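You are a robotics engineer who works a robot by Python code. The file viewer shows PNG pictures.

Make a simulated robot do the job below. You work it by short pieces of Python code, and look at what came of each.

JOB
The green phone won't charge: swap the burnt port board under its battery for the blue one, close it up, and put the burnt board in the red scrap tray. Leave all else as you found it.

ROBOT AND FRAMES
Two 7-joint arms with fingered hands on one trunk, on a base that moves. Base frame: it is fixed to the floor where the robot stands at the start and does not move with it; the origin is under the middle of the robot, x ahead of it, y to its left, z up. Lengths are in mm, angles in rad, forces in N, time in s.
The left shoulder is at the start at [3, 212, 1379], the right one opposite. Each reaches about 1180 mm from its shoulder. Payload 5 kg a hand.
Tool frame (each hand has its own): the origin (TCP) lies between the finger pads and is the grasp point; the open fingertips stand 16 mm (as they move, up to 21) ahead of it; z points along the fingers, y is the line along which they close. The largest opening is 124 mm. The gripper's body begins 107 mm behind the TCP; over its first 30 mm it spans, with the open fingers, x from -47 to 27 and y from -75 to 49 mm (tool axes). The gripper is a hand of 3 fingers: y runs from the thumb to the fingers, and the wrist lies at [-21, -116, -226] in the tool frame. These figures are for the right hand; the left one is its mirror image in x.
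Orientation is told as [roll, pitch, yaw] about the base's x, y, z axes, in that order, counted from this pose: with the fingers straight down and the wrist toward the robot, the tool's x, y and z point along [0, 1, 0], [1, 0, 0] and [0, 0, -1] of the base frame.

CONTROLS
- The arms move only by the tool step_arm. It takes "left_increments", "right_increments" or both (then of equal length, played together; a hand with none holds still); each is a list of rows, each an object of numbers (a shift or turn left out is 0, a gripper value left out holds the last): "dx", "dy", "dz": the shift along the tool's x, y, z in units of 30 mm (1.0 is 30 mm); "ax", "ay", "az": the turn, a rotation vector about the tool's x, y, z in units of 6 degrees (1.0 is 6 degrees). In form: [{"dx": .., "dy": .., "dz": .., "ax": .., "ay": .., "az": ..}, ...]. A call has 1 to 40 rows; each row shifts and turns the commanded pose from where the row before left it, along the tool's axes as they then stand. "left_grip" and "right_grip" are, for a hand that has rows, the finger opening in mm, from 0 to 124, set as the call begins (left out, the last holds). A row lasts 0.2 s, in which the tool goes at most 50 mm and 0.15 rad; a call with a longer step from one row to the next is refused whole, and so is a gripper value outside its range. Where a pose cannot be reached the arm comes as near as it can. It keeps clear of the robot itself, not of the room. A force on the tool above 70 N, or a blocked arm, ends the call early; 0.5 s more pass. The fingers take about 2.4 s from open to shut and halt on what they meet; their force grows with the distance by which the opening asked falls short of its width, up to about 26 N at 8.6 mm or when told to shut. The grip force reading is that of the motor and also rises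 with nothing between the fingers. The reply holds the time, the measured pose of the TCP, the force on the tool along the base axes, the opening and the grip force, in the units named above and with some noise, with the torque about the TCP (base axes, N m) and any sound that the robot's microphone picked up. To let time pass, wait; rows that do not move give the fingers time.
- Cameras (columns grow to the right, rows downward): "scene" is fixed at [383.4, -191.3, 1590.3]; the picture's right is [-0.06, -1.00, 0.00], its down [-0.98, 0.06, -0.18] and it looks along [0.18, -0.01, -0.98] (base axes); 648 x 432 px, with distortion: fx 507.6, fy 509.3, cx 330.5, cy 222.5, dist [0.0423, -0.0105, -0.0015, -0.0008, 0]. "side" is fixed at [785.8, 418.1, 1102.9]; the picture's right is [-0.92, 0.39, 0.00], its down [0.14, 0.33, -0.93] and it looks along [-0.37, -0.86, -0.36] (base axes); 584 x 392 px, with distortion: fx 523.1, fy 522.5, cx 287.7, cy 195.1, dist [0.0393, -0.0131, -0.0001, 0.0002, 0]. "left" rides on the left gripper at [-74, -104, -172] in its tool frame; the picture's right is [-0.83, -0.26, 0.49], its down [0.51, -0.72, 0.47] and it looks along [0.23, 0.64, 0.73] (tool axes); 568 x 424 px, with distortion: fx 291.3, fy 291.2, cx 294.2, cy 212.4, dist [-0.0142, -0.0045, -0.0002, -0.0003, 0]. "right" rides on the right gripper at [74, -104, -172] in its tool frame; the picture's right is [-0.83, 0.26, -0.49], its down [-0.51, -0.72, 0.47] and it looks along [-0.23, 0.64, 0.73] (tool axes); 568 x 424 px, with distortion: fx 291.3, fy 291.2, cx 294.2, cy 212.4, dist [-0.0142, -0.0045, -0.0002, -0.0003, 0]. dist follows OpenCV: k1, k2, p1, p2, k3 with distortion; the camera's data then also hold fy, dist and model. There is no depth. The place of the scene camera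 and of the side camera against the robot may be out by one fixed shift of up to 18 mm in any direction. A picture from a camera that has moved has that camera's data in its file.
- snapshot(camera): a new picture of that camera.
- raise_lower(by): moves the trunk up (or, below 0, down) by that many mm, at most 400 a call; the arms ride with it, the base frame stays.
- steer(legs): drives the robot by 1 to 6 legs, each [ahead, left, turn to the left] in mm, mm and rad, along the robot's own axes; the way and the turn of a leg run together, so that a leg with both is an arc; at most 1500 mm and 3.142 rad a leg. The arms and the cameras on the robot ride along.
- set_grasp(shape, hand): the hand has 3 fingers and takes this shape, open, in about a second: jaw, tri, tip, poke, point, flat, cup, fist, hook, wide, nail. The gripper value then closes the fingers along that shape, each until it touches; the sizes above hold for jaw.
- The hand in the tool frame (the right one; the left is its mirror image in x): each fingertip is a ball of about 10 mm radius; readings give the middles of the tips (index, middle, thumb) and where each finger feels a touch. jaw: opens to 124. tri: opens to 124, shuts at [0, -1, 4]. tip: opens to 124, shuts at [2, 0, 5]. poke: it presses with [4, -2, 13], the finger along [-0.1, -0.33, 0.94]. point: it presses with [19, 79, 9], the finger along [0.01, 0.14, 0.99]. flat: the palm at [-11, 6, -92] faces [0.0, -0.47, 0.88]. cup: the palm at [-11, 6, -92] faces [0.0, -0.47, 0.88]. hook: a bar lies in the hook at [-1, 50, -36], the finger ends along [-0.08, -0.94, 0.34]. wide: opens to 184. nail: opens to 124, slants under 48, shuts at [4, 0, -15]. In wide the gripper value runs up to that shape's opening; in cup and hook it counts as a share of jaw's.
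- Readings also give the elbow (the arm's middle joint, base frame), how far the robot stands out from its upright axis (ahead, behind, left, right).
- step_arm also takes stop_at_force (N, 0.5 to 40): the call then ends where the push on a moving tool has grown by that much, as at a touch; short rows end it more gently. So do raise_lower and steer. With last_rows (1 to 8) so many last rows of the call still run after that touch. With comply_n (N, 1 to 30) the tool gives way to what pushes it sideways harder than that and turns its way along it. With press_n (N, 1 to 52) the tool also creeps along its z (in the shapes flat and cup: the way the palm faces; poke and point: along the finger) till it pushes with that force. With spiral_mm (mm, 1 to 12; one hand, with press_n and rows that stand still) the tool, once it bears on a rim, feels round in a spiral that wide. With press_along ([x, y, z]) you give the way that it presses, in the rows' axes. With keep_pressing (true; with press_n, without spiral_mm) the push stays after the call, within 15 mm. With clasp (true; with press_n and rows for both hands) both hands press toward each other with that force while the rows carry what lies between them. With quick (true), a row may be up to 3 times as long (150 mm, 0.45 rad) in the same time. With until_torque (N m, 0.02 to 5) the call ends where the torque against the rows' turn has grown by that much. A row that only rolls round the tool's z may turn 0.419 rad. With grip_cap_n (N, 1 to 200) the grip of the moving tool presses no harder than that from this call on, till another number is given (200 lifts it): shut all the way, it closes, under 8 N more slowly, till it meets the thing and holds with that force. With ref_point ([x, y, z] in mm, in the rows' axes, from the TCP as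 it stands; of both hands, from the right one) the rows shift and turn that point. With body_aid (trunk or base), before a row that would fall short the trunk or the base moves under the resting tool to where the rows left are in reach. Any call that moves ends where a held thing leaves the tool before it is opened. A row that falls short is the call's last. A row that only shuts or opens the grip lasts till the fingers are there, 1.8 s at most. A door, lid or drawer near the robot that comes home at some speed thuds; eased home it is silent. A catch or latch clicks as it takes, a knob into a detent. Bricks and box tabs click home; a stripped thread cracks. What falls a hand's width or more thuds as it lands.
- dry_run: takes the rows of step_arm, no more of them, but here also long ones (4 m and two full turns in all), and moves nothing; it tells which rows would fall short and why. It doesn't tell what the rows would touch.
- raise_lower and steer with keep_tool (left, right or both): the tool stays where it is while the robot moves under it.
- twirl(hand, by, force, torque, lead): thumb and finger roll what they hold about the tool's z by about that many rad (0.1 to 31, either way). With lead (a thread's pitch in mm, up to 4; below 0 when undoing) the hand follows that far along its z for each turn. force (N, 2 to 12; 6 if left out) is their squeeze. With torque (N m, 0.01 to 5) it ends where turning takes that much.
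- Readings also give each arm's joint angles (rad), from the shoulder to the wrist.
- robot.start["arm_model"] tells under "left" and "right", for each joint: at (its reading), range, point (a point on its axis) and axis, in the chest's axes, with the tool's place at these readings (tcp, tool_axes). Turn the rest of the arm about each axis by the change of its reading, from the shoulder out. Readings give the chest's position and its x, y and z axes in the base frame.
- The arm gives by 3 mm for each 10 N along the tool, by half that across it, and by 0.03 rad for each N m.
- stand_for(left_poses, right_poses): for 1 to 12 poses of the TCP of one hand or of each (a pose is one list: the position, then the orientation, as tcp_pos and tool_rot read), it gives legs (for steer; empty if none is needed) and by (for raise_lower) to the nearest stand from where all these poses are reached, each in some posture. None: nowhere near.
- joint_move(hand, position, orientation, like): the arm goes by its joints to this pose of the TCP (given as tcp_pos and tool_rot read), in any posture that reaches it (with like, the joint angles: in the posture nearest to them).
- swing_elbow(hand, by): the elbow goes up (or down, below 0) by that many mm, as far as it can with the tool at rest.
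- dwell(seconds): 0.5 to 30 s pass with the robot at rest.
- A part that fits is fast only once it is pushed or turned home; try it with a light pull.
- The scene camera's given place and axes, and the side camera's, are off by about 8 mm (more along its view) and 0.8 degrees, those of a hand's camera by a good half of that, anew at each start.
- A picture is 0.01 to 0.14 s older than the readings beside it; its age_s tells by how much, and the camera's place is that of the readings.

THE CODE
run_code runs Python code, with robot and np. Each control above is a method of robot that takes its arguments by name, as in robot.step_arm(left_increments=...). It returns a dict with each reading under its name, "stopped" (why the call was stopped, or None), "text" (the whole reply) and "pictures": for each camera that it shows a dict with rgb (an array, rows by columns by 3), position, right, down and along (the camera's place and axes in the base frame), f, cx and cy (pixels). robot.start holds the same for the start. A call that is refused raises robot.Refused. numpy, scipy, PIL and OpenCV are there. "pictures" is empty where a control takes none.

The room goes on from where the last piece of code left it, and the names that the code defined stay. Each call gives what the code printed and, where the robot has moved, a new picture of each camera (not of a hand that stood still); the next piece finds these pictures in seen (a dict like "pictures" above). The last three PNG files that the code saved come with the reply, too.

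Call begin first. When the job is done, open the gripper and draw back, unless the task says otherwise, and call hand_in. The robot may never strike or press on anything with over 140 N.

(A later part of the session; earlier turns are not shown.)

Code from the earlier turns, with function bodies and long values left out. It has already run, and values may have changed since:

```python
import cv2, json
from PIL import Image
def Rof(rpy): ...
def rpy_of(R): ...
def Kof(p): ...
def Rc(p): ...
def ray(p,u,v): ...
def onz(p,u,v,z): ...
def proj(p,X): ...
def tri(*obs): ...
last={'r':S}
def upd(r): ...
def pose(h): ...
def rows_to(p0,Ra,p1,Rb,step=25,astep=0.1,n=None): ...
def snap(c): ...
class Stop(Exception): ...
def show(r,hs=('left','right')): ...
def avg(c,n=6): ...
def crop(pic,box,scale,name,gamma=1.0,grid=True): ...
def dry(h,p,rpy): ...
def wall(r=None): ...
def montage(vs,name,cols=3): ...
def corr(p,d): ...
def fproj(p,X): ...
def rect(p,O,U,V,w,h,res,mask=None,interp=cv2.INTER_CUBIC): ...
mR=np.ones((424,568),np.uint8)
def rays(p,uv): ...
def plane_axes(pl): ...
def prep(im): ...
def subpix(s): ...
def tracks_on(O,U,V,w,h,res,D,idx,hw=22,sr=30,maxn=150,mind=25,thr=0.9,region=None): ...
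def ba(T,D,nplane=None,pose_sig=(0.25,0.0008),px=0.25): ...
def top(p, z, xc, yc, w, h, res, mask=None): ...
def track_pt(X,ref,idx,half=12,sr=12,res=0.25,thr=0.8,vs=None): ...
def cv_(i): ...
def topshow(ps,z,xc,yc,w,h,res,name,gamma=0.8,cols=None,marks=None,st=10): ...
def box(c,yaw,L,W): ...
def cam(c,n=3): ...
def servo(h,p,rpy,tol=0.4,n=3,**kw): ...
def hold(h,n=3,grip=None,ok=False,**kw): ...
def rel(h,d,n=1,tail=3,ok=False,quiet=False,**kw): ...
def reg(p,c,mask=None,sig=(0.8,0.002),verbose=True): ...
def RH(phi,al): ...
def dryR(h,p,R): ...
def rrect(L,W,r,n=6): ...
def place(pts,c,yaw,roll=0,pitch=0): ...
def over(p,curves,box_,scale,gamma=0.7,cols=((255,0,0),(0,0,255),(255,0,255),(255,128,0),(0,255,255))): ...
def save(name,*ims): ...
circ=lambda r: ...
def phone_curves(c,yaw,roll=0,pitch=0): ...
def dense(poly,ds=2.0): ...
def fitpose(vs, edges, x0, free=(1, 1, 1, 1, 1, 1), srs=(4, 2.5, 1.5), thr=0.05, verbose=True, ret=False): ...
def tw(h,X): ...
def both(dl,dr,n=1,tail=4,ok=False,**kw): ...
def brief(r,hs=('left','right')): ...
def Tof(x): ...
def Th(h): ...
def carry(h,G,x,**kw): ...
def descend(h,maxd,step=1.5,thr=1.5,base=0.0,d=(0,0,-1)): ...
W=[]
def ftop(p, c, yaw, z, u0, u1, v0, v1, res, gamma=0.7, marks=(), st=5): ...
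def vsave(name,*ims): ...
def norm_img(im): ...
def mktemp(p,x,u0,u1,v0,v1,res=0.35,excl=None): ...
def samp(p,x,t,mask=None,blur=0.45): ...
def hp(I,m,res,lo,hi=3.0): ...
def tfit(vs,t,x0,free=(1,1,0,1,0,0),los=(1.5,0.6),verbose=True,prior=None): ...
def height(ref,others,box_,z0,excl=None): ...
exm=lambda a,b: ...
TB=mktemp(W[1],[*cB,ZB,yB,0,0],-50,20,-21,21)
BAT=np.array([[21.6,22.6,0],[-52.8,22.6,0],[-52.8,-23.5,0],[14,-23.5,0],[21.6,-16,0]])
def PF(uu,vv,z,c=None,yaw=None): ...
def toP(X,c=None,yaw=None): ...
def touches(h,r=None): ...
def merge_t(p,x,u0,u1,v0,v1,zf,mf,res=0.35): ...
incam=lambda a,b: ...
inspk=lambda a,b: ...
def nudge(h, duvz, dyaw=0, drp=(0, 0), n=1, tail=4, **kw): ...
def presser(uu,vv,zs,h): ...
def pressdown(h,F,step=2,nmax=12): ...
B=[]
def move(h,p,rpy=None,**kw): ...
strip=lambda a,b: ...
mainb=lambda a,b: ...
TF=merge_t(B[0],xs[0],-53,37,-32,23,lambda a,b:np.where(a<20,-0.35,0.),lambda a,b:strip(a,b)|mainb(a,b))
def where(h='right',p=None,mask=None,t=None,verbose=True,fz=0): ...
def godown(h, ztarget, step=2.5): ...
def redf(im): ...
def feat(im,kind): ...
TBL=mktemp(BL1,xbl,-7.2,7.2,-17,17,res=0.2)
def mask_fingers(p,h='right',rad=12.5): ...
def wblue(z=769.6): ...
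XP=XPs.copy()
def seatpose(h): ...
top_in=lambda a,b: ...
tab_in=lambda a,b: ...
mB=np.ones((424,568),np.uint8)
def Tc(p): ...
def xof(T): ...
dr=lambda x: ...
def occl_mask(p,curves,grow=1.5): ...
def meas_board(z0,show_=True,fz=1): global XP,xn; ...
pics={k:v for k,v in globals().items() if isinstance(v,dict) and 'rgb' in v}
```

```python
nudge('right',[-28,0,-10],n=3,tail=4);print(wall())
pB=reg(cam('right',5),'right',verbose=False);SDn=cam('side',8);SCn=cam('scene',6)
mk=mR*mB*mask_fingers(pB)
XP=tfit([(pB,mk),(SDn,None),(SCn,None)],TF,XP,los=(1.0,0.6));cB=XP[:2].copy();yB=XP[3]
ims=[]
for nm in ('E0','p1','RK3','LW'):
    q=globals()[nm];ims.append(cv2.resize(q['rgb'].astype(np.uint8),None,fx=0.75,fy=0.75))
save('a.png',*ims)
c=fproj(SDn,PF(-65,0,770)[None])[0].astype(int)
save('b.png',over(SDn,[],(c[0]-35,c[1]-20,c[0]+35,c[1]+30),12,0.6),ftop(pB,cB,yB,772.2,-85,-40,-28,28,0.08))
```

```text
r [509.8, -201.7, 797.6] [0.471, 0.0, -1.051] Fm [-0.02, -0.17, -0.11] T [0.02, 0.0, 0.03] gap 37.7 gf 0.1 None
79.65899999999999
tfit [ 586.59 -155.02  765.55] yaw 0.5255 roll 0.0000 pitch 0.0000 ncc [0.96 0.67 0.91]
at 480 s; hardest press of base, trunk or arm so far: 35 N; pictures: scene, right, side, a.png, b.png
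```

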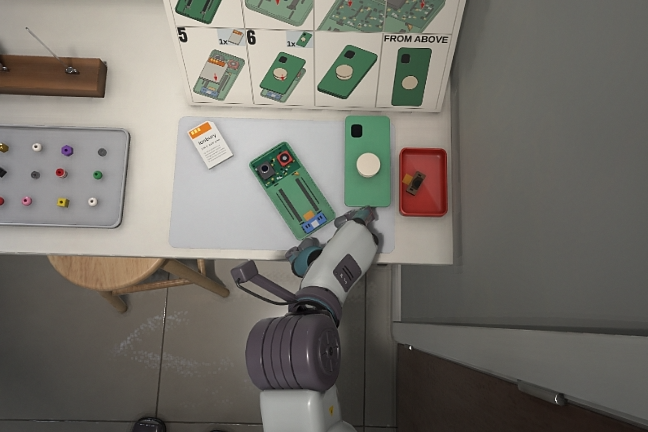

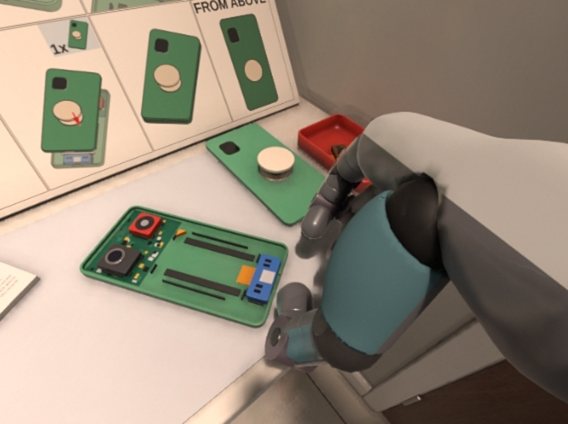

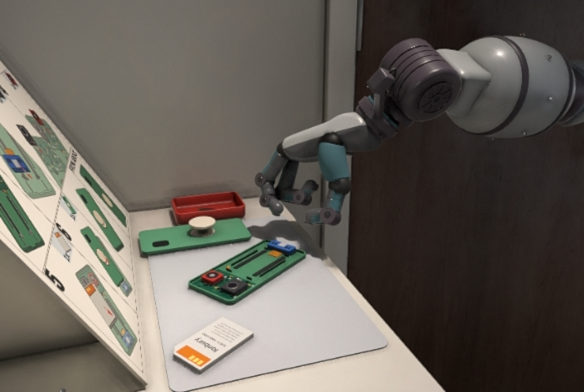

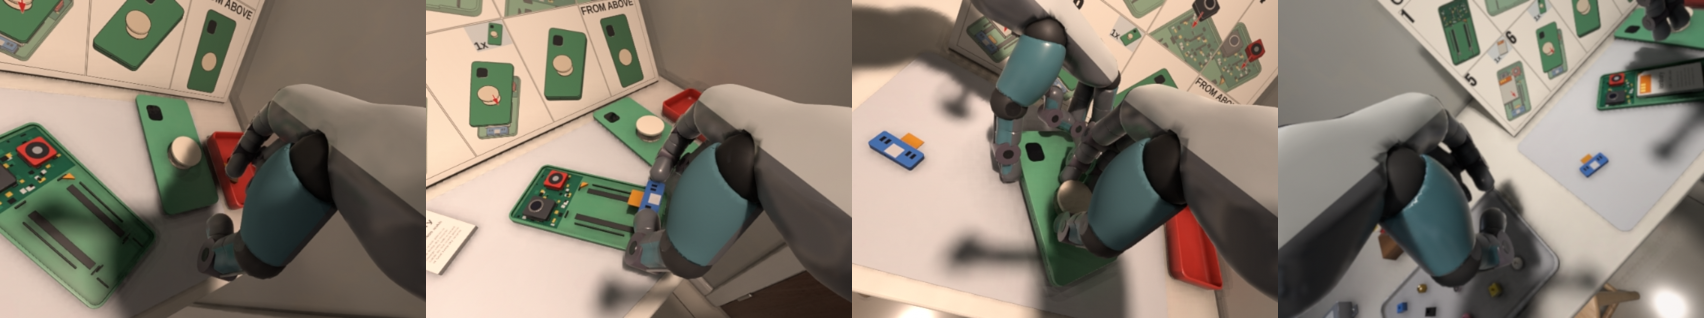

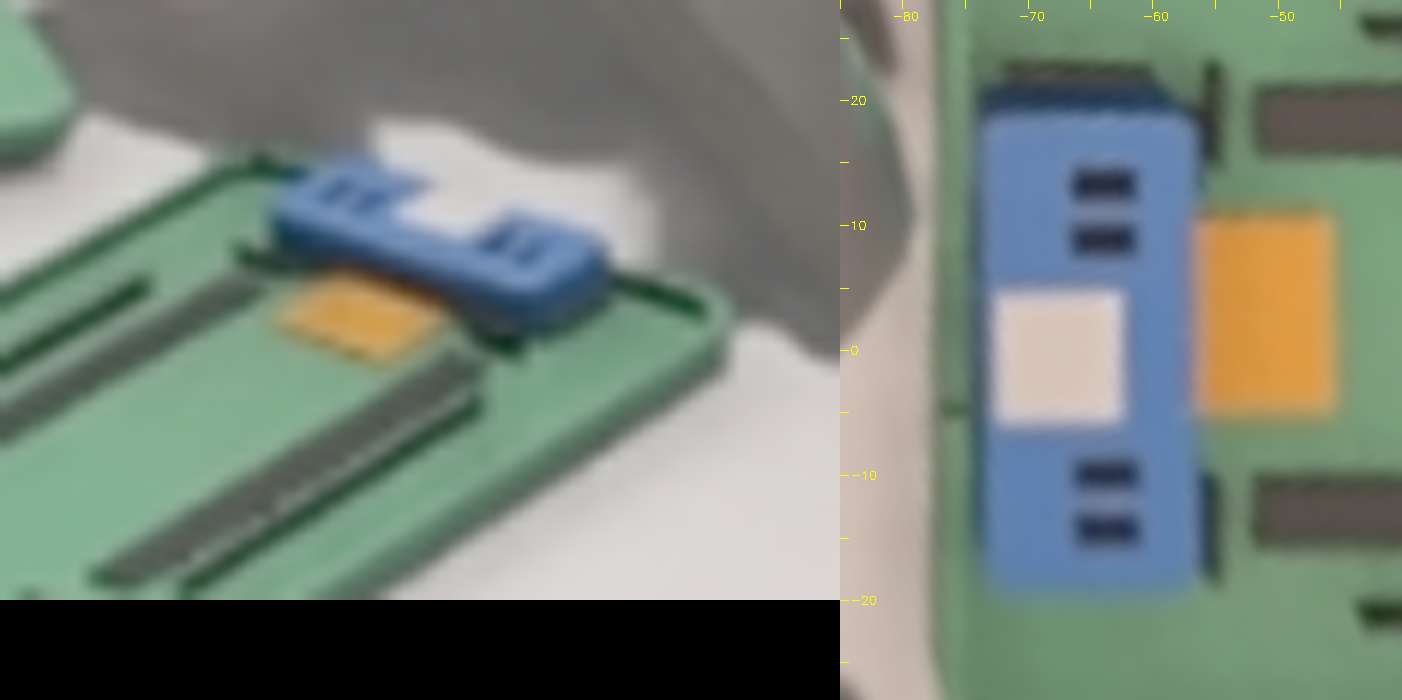

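```python
x0=np.r_[PF(-65,0,773),yB,0,0]
xb=tfit([(pB,mB),(SDn,None),(SCn,None)],TBL,x0,free=(1,1,1,1,1,1),los=(1.0,0.7));print(toP(xb[:3]),xb[3]-yB)
xb=tfit([(pB,mB),(SDn,None),(SCn,None)],TBL,x0,free=(1,1,1,1,0,0),los=(1.0,0.7));print(toP(xb[:3]),xb[3]-yB)
xq=tfit([(pB,mk),(SDn,None),(SCn,None)],TF,XP,free=(1,1,1,1,1,1),los=(1.0,0.6))
ims=[]
for nm in ('S1','RK1','RK2','PB_rest','SD','RK'):
    q=globals()[nm];ims.append(cv2.resize(q['rgb'].astype(np.uint8),(568,400)))
Image.fromarray(np.vstack([np.hstack(ims[:3]),np.hstack(ims[3:])])).save('a.png')
import glob,os
print(sorted(glob.glob('*.png')+glob.glob('*.npz')+glob.glob('*.pkl')))
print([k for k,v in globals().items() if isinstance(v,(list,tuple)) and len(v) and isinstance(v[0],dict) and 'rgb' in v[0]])
```

```text
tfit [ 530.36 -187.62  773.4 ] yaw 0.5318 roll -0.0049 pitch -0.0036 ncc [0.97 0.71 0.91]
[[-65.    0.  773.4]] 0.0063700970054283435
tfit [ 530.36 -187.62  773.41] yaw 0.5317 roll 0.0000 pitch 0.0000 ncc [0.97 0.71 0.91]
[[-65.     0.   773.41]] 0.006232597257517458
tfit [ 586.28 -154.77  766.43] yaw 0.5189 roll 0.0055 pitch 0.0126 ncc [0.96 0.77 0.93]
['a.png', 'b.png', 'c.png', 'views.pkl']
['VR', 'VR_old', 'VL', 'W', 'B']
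at 480 s; hardest press of base, trunk or arm so far: 35 N; pictures: a.png
```

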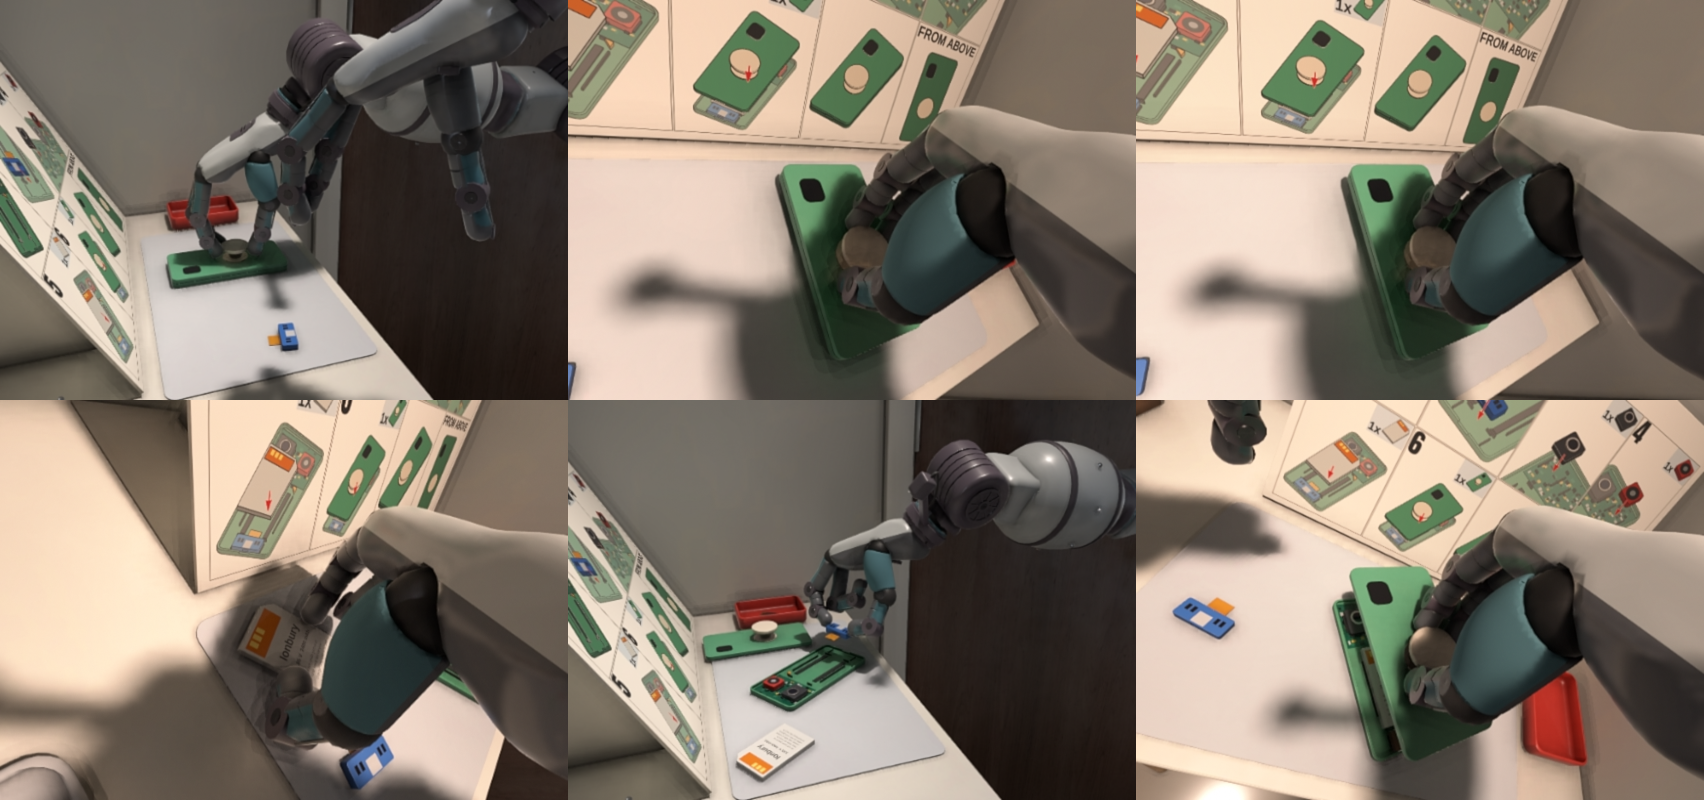

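```python
print(len(W),len(B),[np.round(q['position']).tolist() for q in W+B])
ims=[cv2.resize(q['rgb'].astype(np.uint8),(426,300)) for q in (W+B)[:8]]
while len(ims)%4: ims.append(ims[0]*0)
Image.fromarray(np.vstack([np.hstack(ims[i:i+4]) for i in range(0,len(ims),4)])).save('a.png')
yb=0.47;o=np.array([671,-27.4])+19.5*np.array([np.cos(yb),np.sin(yb)])
print({k:(v.shape if hasattr(v,'shape') else v) for k,v in TB.items()})
```

```text
5 4 [[545.0, -131.0, 996.0], [558.0, -128.0, 1003.0], [558.0, -89.0, 979.0], [569.0, -44.0, 983.0], [483.0, -64.0, 1018.0], [517.0, -170.0, 993.0], [524.0, -166.0, 988.0], [514.0, -129.0, 967.0], [542.0, -91.0, 967.0]]
{'X': (121, 200, 3), 'res': 0.35, 'm': (121, 200), 'I': (121, 200, 3)}
at 480 s; hardest press of base, trunk or arm so far: 35 N; pictures: a.png
```

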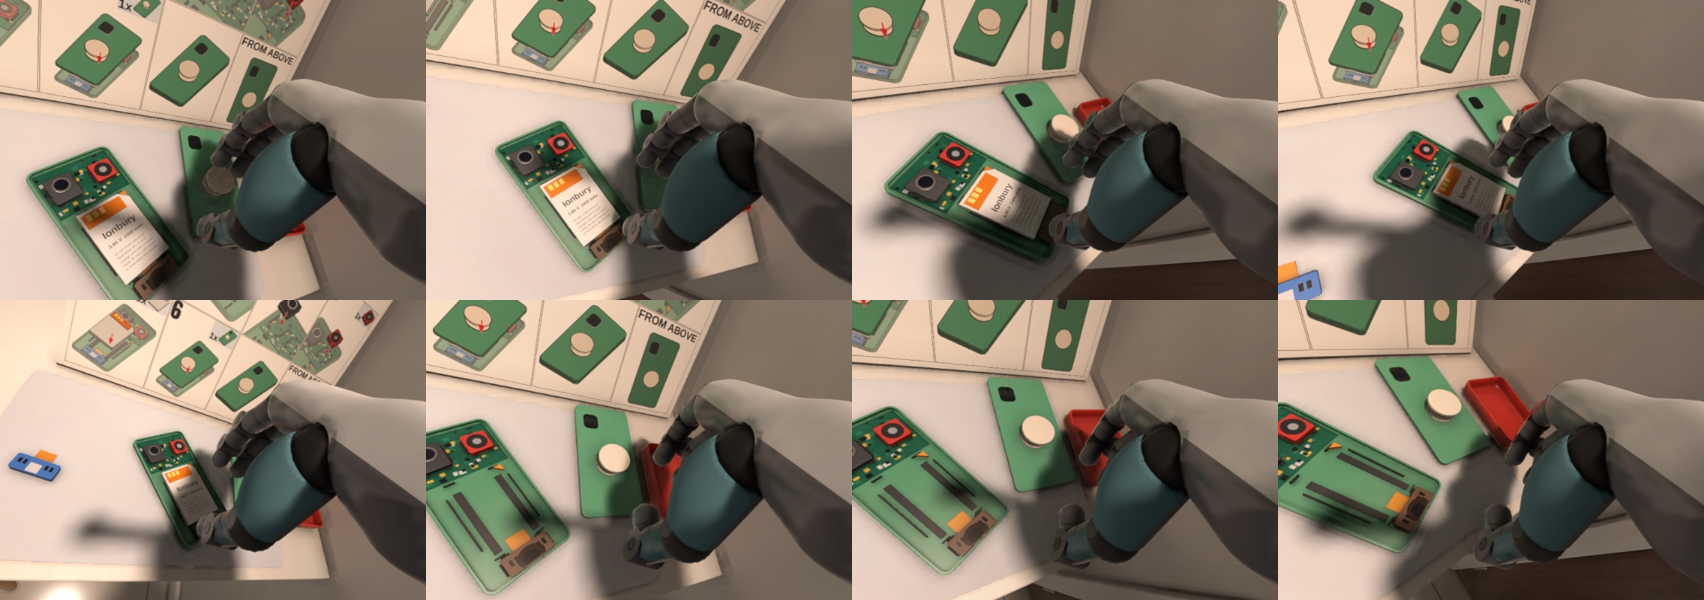

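```python
ims=[]
for q in (B[2],B[3]):
    best=None
    for x0 in ([587,-160,765.55,0.5,0,0],[592,-165,765.55,0.45,0,0],[585,-155,765.55,0.5,0,0]):
        xx=tfit([(q,mR*mB)],TF,x0,los=(4,2,1.0,0.6))
    ims.append(ftop(q,xx[:2],xx[3],772.2,-85,-40,-28,28,0.08))
ims.append(ftop(pB,cB,yB,772.2,-85,-40,-28,28,0.08))
save('a.png',*ims)
print(toP(np.array([B[2]['position'],B[3]['position'],pB['position']])))
```

```text
tfit [ 589.23 -157.72  765.55] yaw 0.4897 roll 0.0000 pitch 0.0000 ncc [0.96]
tfit [ 592.92 -165.54  765.55] yaw 0.5183 roll 0.0000 pitch 0.0000 ncc [0.2]
tfit [ 589.23 -157.72  765.55] yaw 0.4897 roll 0.0000 pitch 0.0000 ncc [0.96]
tfit [ 589.49 -157.38  765.55] yaw 0.4911 roll 0.0000 pitch 0.0000 ncc [0.95]
tfit [ 592.13 -160.8   765.55] yaw 0.6250 roll 0.0000 pitch 0.0000 ncc [0.24]
tfit [ 589.49 -157.38  765.55] yaw 0.4911 roll 0.0000 pitch 0.0000 ncc [0.95]
[[ -49.85   59.23  967.3 ]
 [  -6.29   77.2   966.89]
 [-102.86  103.51  979.75]]
at 480 s; hardest press of base, trunk or arm so far: 35 N; pictures: a.png
```

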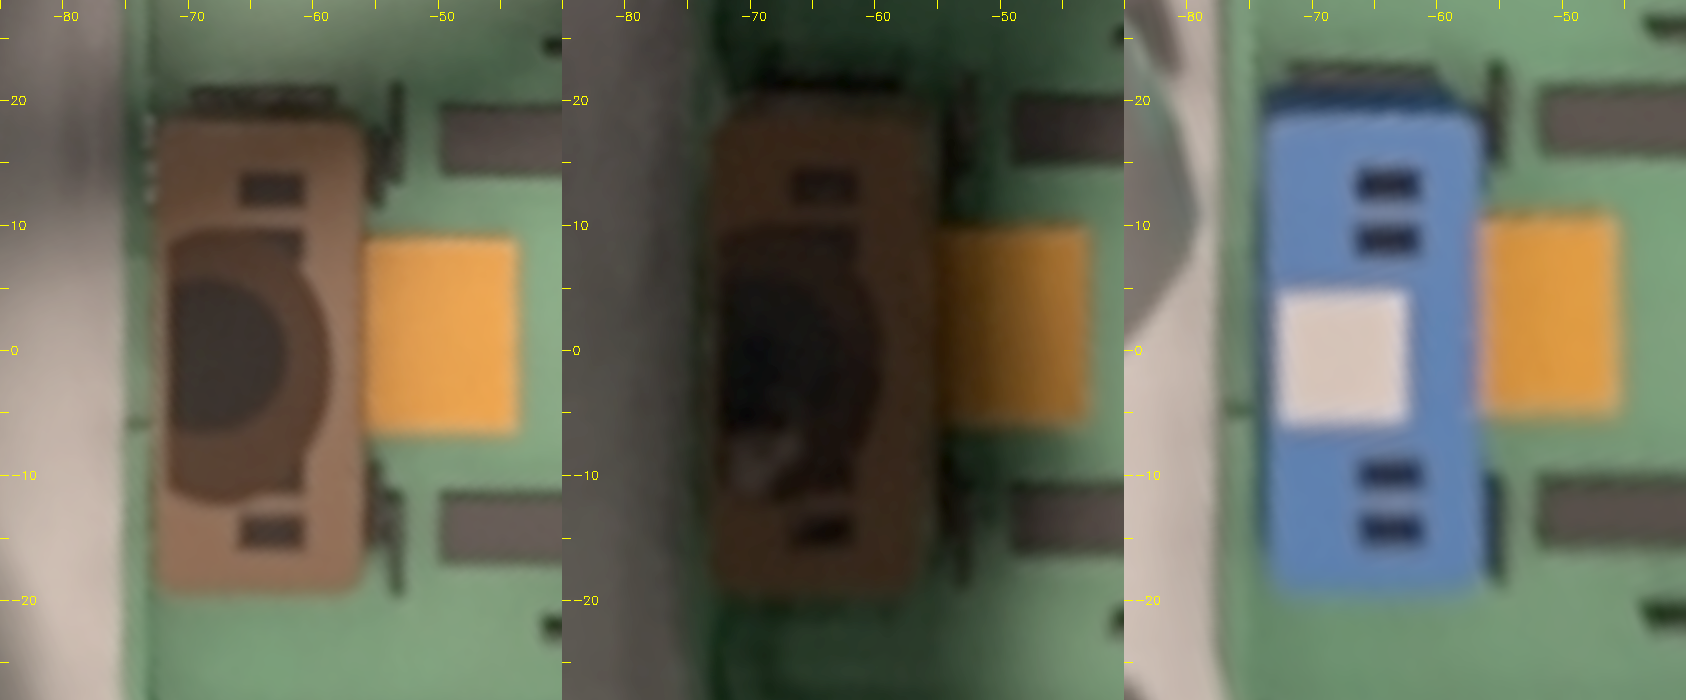

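```python
xbat=np.r_[o,769.0,0.47,0,0]
xbat=tfit([(SDn,None),(SCn,None)],TB,xbat,free=(1,1,1,1,0,0),los=(4,2,1.0))
print(TB['X'][0,0],TB['X'][-1,-1])
cb=PF(-15.6,-0.45,0,xbat,xbat[3]);print('battery centre',cb)
hold('right',3,grip=48)
p0,_=pose('right')
move('right',[p0[0]+20,p0[1]+20,815],None,quiet=True)
tgt=PF(-15.6-25,-0.45-1.1,800,xbat,xbat[3])
print(dryR('right',tgt,RH(xbat[3],-0.48)))
move('right',[tgt[0],tgt[1],815],RH(xbat[3],-0.48),tail=3);print(wall())
```

```text
tfit [687.95 -16.86 768.32] yaw 0.4804 roll 0.0000 pitch 0.0000 ncc [0.94 0.93]
[-50. -21.  -0.] [19.65 21.    0.  ]
battery centre [674.32 -24.46   0.  ]
t 481.5 stopped: None
  right pos [509.8, -201.6, 797.6] rot [0.471, 0.0, -1.051] F [0.4, 0.9, -0.2] T [-0.02, 0.02, 0.0] gap 48.8 gf 0.1 elb [-94.9, -176.8, 955.5]
  * left_mean force [0.02, 0.14, -0.03]
  * right_mean force [-0.07, -0.02, -0.07]
  tips [[3.0, 33.5, -14.5], [-13.7, -3.6, -57.6], [3.0, -34.8, -16.3]]
every row is in reach
right fingertips at the last pose, as now bent (base frame): [[666.0, -69.0, 814.0], [618.0, -51.0, 845.0], [633.0, -8.0, 816.0]]
t 486.9 stopped: None
  right pos [651.6, -35.9, 815.5] rot [0.482, -0.004, -1.093] F [-0.1, -0.2, -0.2] T [-0.01, 0.02, 0.03] gap 48.8 gf 0.1 elb [63.4, -78.9, 930.2]
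  * left_mean force [0.03, -0.13, 0.17]
  * right_mean force [0.16, 0.08, 0.06]
191.806
at 487 s; hardest press of base, trunk or arm so far: 35 N; pictures: scene, right, side
```

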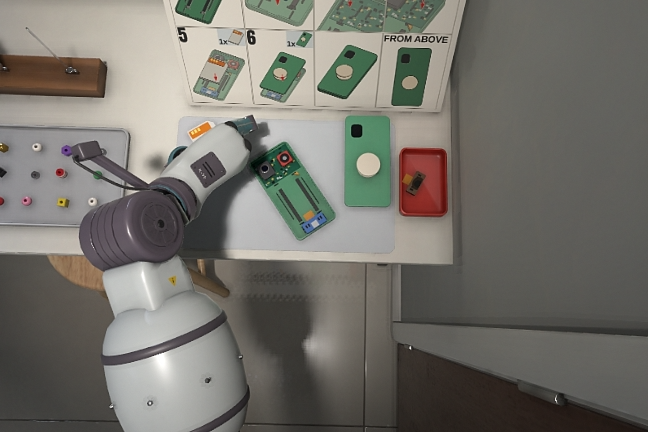

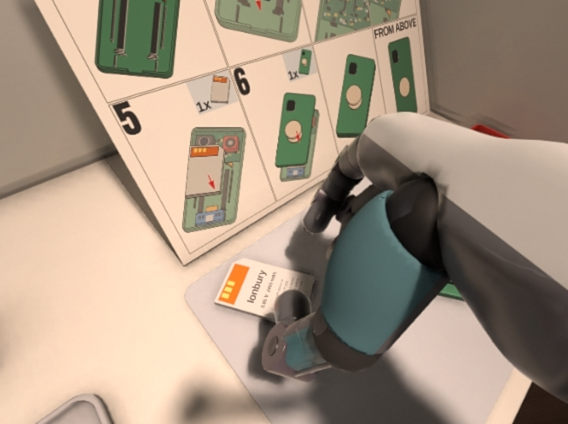

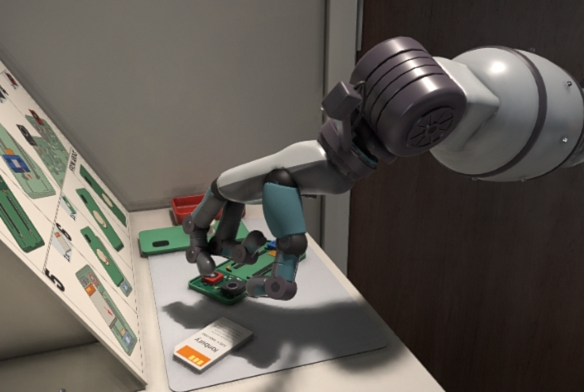

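```python
p=reg(cam('right',4),'right',verbose=False);SD=cam('side',5)
mk=mR*mB*mask_fingers(p)
xbat=tfit([(p,mk),(SD,None),(SCn,None)],TB,xbat,free=(1,1,1,1,0,0),los=(2,1.0,0.6))
x1=tfit([(p,mk)],TB,xbat,los=(1.0,0.6))
print('cam reg offset',p['position']-cam('right',1)['position'])
tgt=PF(-15.6+4,-0.45-1.1,785,xbat,xbat[3])
move('right',tgt,RH(xbat[3],-0.48),tail=3);print(wall())
p=reg(cam('right',4),'right',verbose=False);SD=cam('side',5)
c=fproj(SD,np.array([[*cb[:2],769]]))[0].astype(int)
save('a.png',over(p,[place(BAT if BAT.shape[1]==3 else np.c_[BAT,0*BAT[:,0]],xbat[:3],xbat[3])],(200,190,350,340),5),over(SD,[],(c[0]-60,c[1]-60,c[0]+70,c[1]+45),7))
```

```text
tfit [687.94 -16.98 768.28] yaw 0.4815 roll 0.0000 pitch 0.0000 ncc [0.97 0.89 0.9 ]
tfit [687.94 -17.08 768.28] yaw 0.4828 roll 0.0000 pitch 0.0000 ncc [0.97]
cam reg offset [ 0.05 -0.01  0.15]
t 488.2 stopped: None
  right pos [677.8, -23.1, 782.4] rot [0.484, 0.004, -1.089] F [-0.5, -1.2, -0.6] T [-0.03, 0.01, 0.0] gap 48.8 gf 0.0 elb [85.5, -83.5, 940.3]
  * left_mean force [-0.14, -0.02, -0.04]
  * right_mean force [0.31, 0.2, -0.41]
189.195
at 488 s; hardest press of base, trunk or arm so far: 35 N; pictures: scene, right, side, a.png
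```

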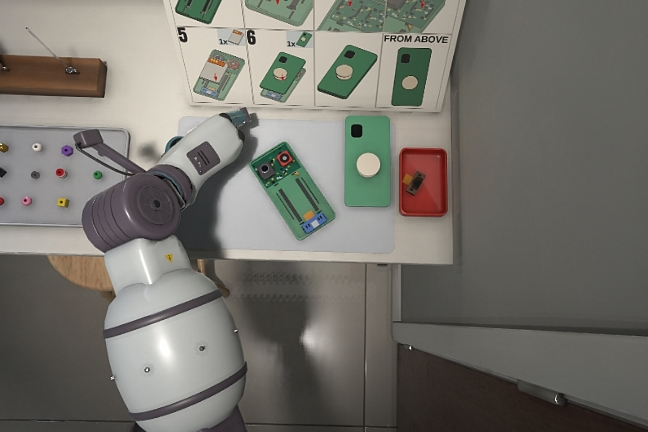

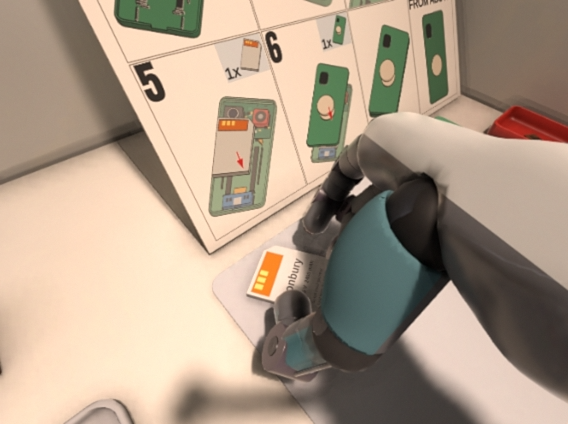

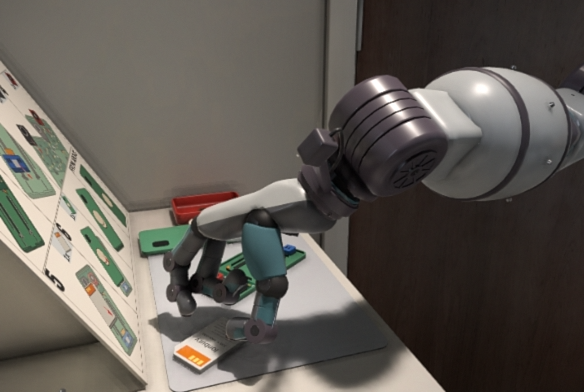

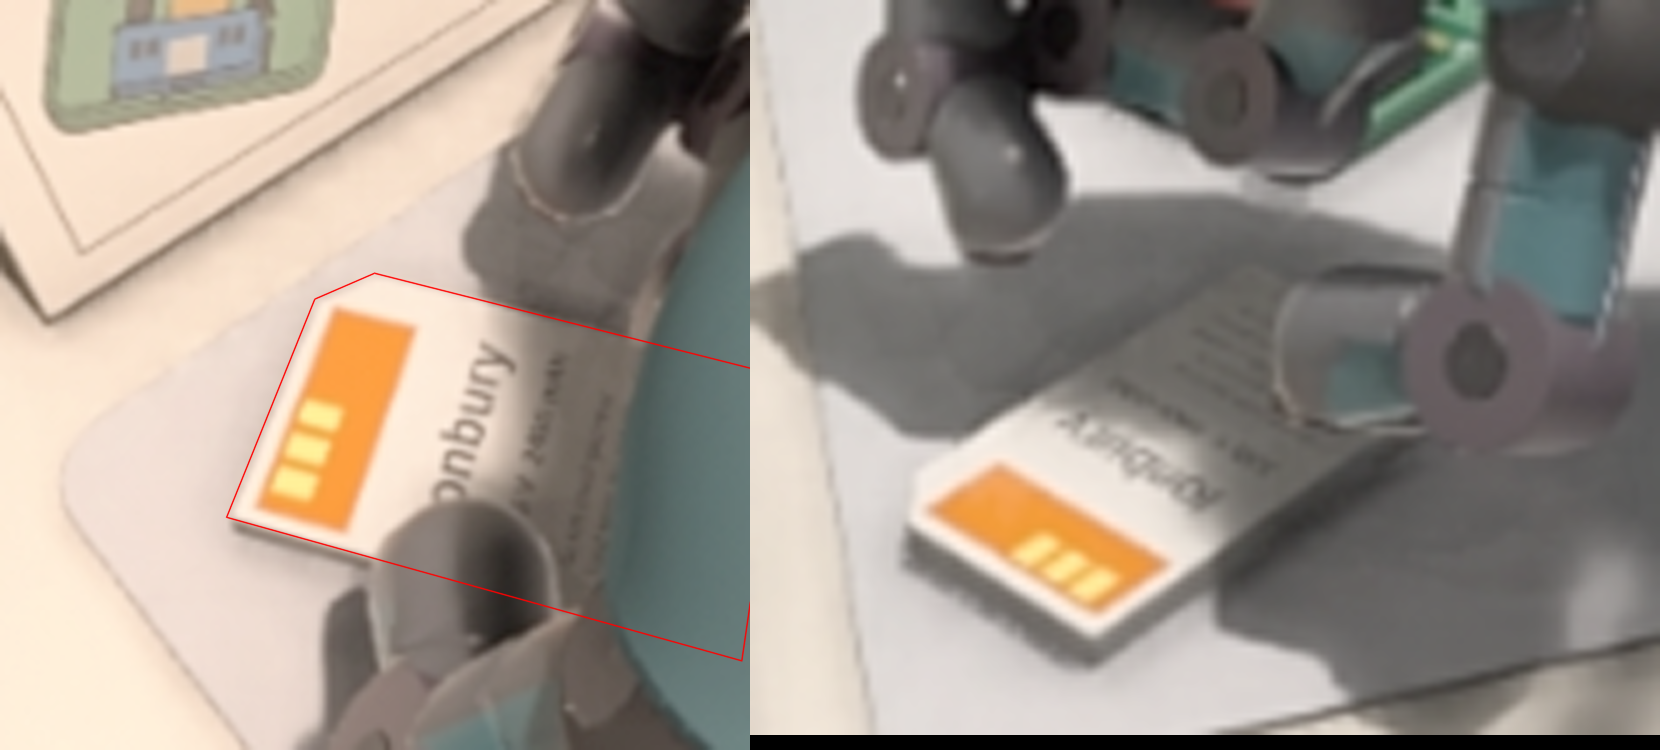

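```python
tgt=PF(-15.6+4,-0.45-1.1,767,xbat,xbat[3])
move('right',tgt,RH(xbat[3],-0.48),tail=3,quiet=True)
r=godown('right',757.5,step=1.8);print(touches('right'))
print(toP(pose('right')[0],xbat,xbat[3]))
p=reg(cam('right',4),'right',verbose=False);SD=cam('side',5)
save('a.png',over(p,[place(BAT if BAT.shape[1]==3 else np.c_[BAT,0*BAT[:,0]],xbat[:3],xbat[3])],(200,190,350,340),5),over(SD,[],(c[0]-60,c[1]-60,c[0]+70,c[1]+45),7))
```

```text
r [678.9, -23.9, 765.6] [0.471, 0.0, -1.09] Fm [-0.12, -0.19, 0.06] T [-0.03, -0.02, 0.0] gap 48.8 gf 0.0 None
  r [679.8, -23.7, 764.7] [0.471, 0.0, -1.09] Fm [-0.07, 0.16, 0.26] T [-0.01, 0.01, -0.01] gap 48.8 gf 0.2 None
  r [679.2, -23.2, 763.4] [0.471, 0.0, -1.09] Fm [-0.05, -0.01, 0.0] T [0.01, 0.0, -0.04] gap 48.8 gf 0.1 None
  r [678.1, -23.0, 760.4] [0.471, 0.0, -1.09] Fm [0.13, -0.04, -0.18] T [-0.01, -0.02, 0.0] gap 48.8 gf 0.0 None
  r [679.3, -23.2, 758.2] [0.471, 0.0, -1.09] Fm [-0.07, -0.09, 0.59] T [0.02, 0.03, 0.04] gap 48.1 gf 0.0 None
  r [679.3, -23.5, 758.0] [0.472, -0.001, -1.091] Fm [-0.19, -0.23, 2.16] T [-0.03, 0.02, 0.0] gap 48.0 gf 0.1 [[-2.6, 27.7, -6.2], None, [-1.7, -27.7, -5.1]]
   touch
   z est 757.69
[[139.8, 39.8, 762.4], None, [143.6, 95.1, 761.7]]
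[[-10.68  -1.78 758.  ]]
at 496 s; hardest press of base, trunk or arm so far: 35 N; pictures: scene, right, side, a.png
```

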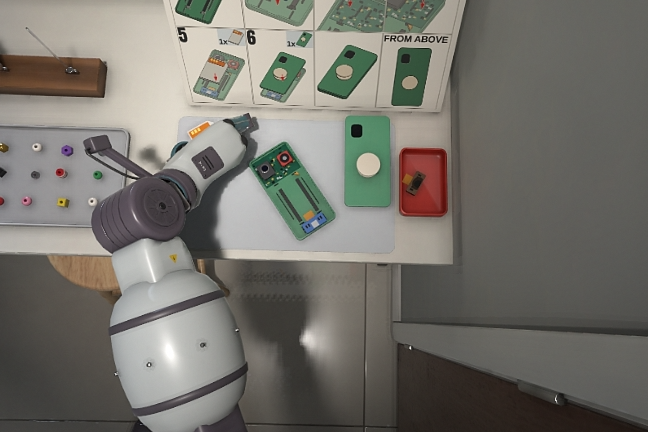

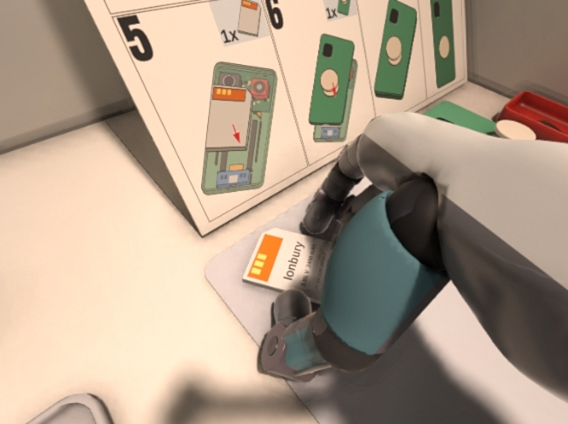

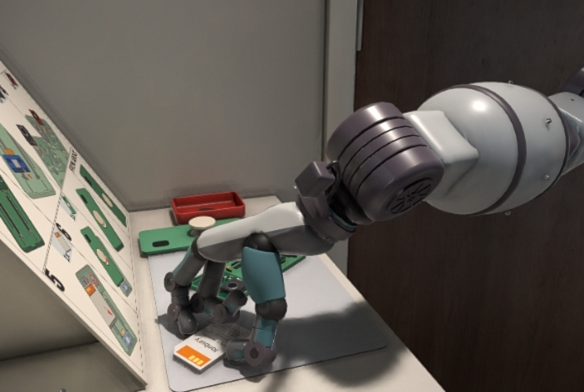

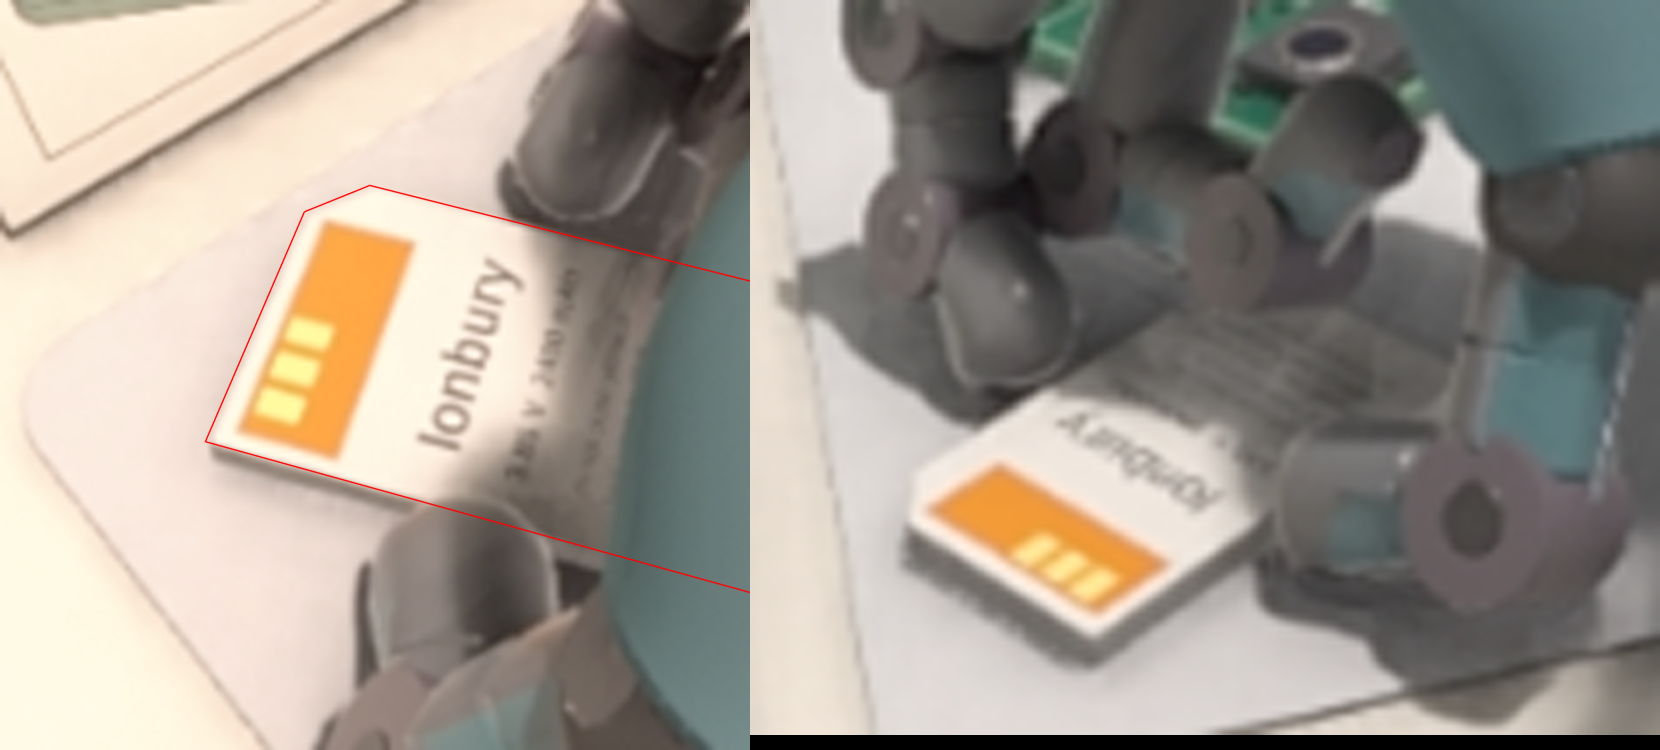

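```python
nudge('right',[-0.5,0.3,1.4],n=1,tail=4)
hold('right',10,grip=0,grip_cap_n=8)
print(last['r']['right_touch'])
p=reg(cam('right',4),'right',verbose=False);SD=cam('side',5)
xb2=tfit([(p,mR*mB*mask_fingers(p)),(SD,None)],TB,xbat,free=(1,1,1,1,1,1),los=(1.0,0.6))
save('a.png',over(p,[place(BAT if BAT.shape[1]==3 else np.c_[BAT,0*BAT[:,0]],xb2[:3],xb2[3])],(200,190,350,340),5),over(SD,[],(c[0]-60,c[1]-60,c[0]+70,c[1]+45),7))
```

```text
r [678.9, -23.3, 758.6] [0.47, -0.002, -1.09] Fm [0.09, 0.16, 0.97] T [-0.02, 0.01, 0.01] gap 48.6 gf 0.1 [[-3.3, 28.2, -4.6], None, None]
t 500.1 stopped: None
  right pos [678.6, -23.7, 759.3] rot [0.472, 0.0, -1.091] F [0.9, 0.7, 1.7] T [-0.03, -0.04, -0.03] gap 38.0 gf 3.8 elb [83.4, -81.1, 938.0]
  * left_mean force [-0.12, 0.03, 0.05]
  * right_mean force [-0.21, -0.03, 1.31]
  * right_touch [[-0.6, 22.5, -6.6], None, [-1.9, -22.5, -4.9]]
  tips [[3.7, 29.1, -13.7], [-12.8, -2.8, -69.6], [4.0, -31.9, -15.4]]
[[-0.6, 22.5, -6.6], None, [-1.9, -22.5, -4.9]]
tfit [687.62 -16.62 768.08] yaw 0.4822 roll 0.0060 pitch 0.0097 ncc [0.97 0.82]
at 500 s; hardest press of base, trunk or arm so far: 35 N; pictures: scene, right, side, a.png
```

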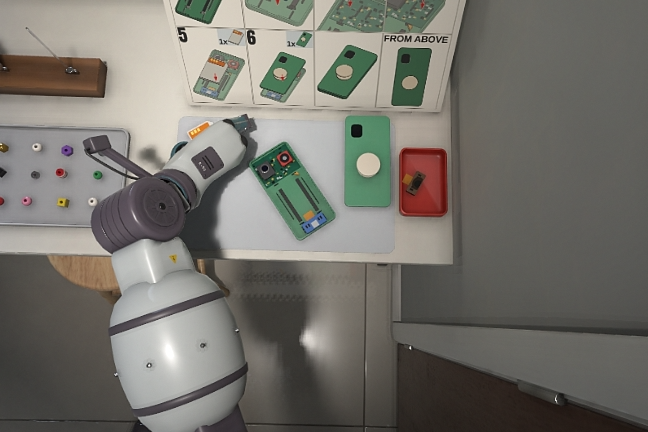

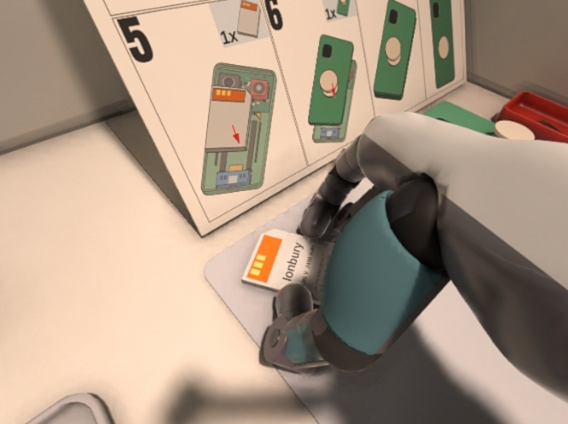

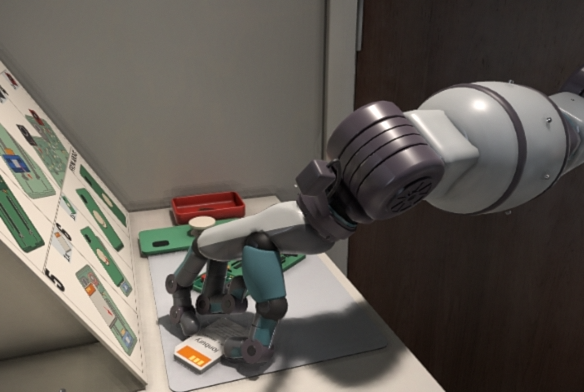

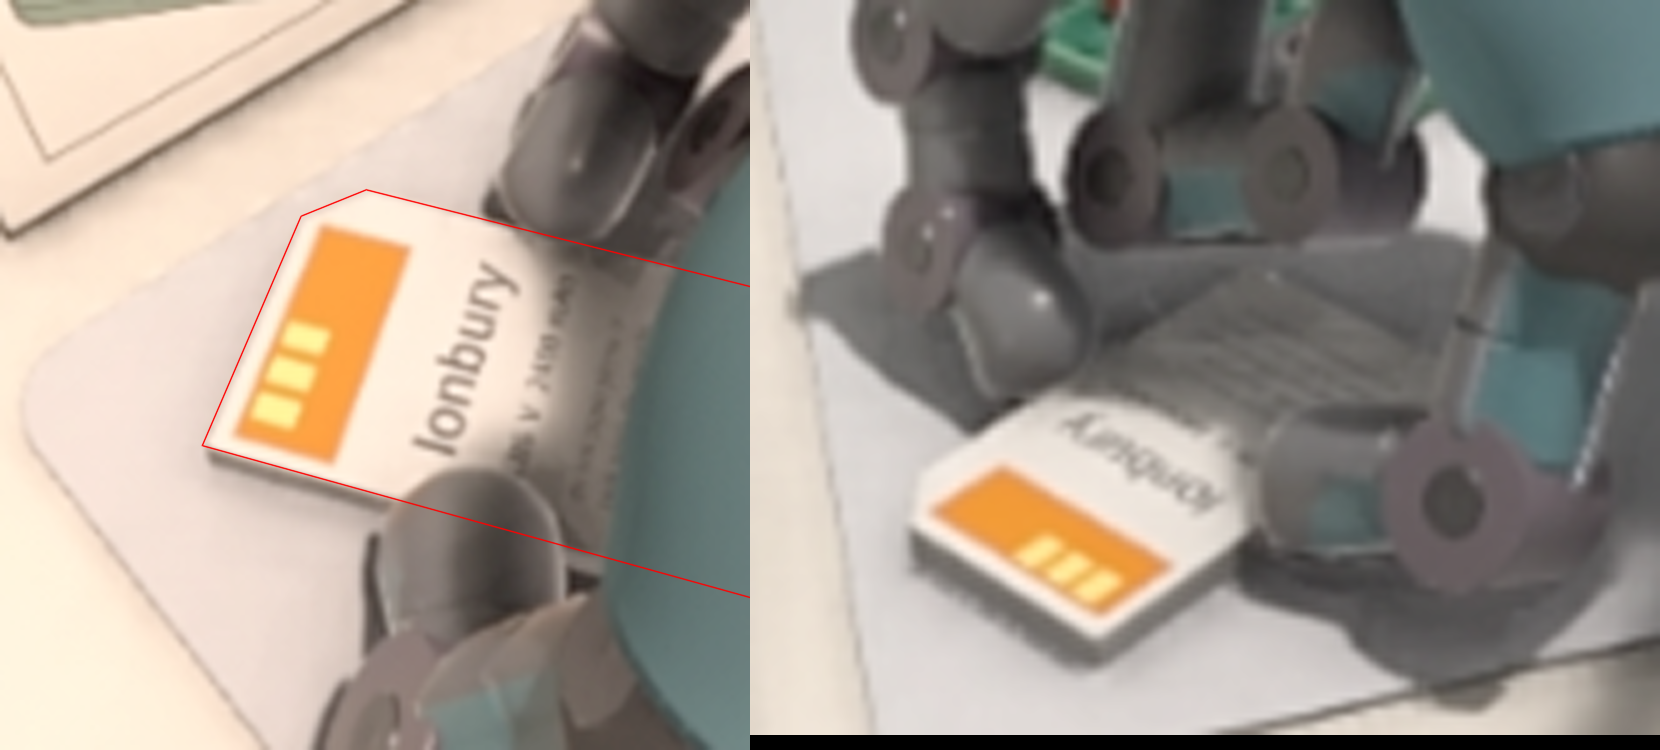

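```python
hold('right',5)
nudge('right',[0,0,4],n=4,tail=3)
nudge('right',[0,0,8],n=4,tail=4)
p=reg(cam('right',4),'right',verbose=False);SD=cam('side',5)
x0=xb2+[0,0,11.3,0,0,0]
xb3=tfit([(p,mR*mB*mask_fingers(p)),(SD,None)],TB,x0,free=(1,1,1,1,1,1),los=(2,1.0,0.6))
BAT3=BAT if BAT.shape[1]==3 else np.c_[BAT,0*BAT[:,0]]
save('a.png',over(p,[place(BAT3,xb3[:3],*xb3[3:])],(200,190,350,340),5),over(SD,[place(BAT3,xb3[:3],*xb3[3:])],(c[0]-60,c[1]-60,c[0]+70,c[1]+45),7))
```

```text
t 501.3 stopped: None
  right pos [678.7, -23.6, 759.3] rot [0.472, -0.003, -1.088] F [-0.9, 0.3, 1.1] T [0.01, -0.02, 0.0] gap 38.1 gf 3.5 elb [83.4, -81.1, 938.0]
  * left_mean force [-0.06, 0.01, 0.06]
  * right_mean force [0.19, 0.24, 1.93]
  * right_touch [[0.7, 22.7, -8.2], None, [-2.3, -22.5, -6.1]]
  tips [[3.7, 29.1, -13.7], [-13.9, -4.6, -66.8], [4.0, -31.9, -15.4]]
  r [679.0, -23.4, 763.5] [0.472, -0.001, -1.088] Fm [-0.12, -0.02, -0.3] T [0.02, 0.02, 0.02] gap 38.1 gf 4.0 [[-1.1, 23.2, -6.3], None, [-2.1, -23.0, -6.1]]
  r [679.4, -23.7, 770.6] [0.472, 0.001, -1.089] Fm [-0.11, 0.08, -0.39] T [0.0, 0.01, 0.0] gap 38.1 gf 3.6 [[-1.2, 22.8, -6.8], None, [-1.8, -22.8, -5.8]]
tfit [687.95 -16.61 779.48] yaw 0.4766 roll 0.0187 pitch 0.0168 ncc [0.97 0.83]
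at 505 s; hardest press of base, trunk or arm so far: 35 N; pictures: scene, right, side, a.png
```

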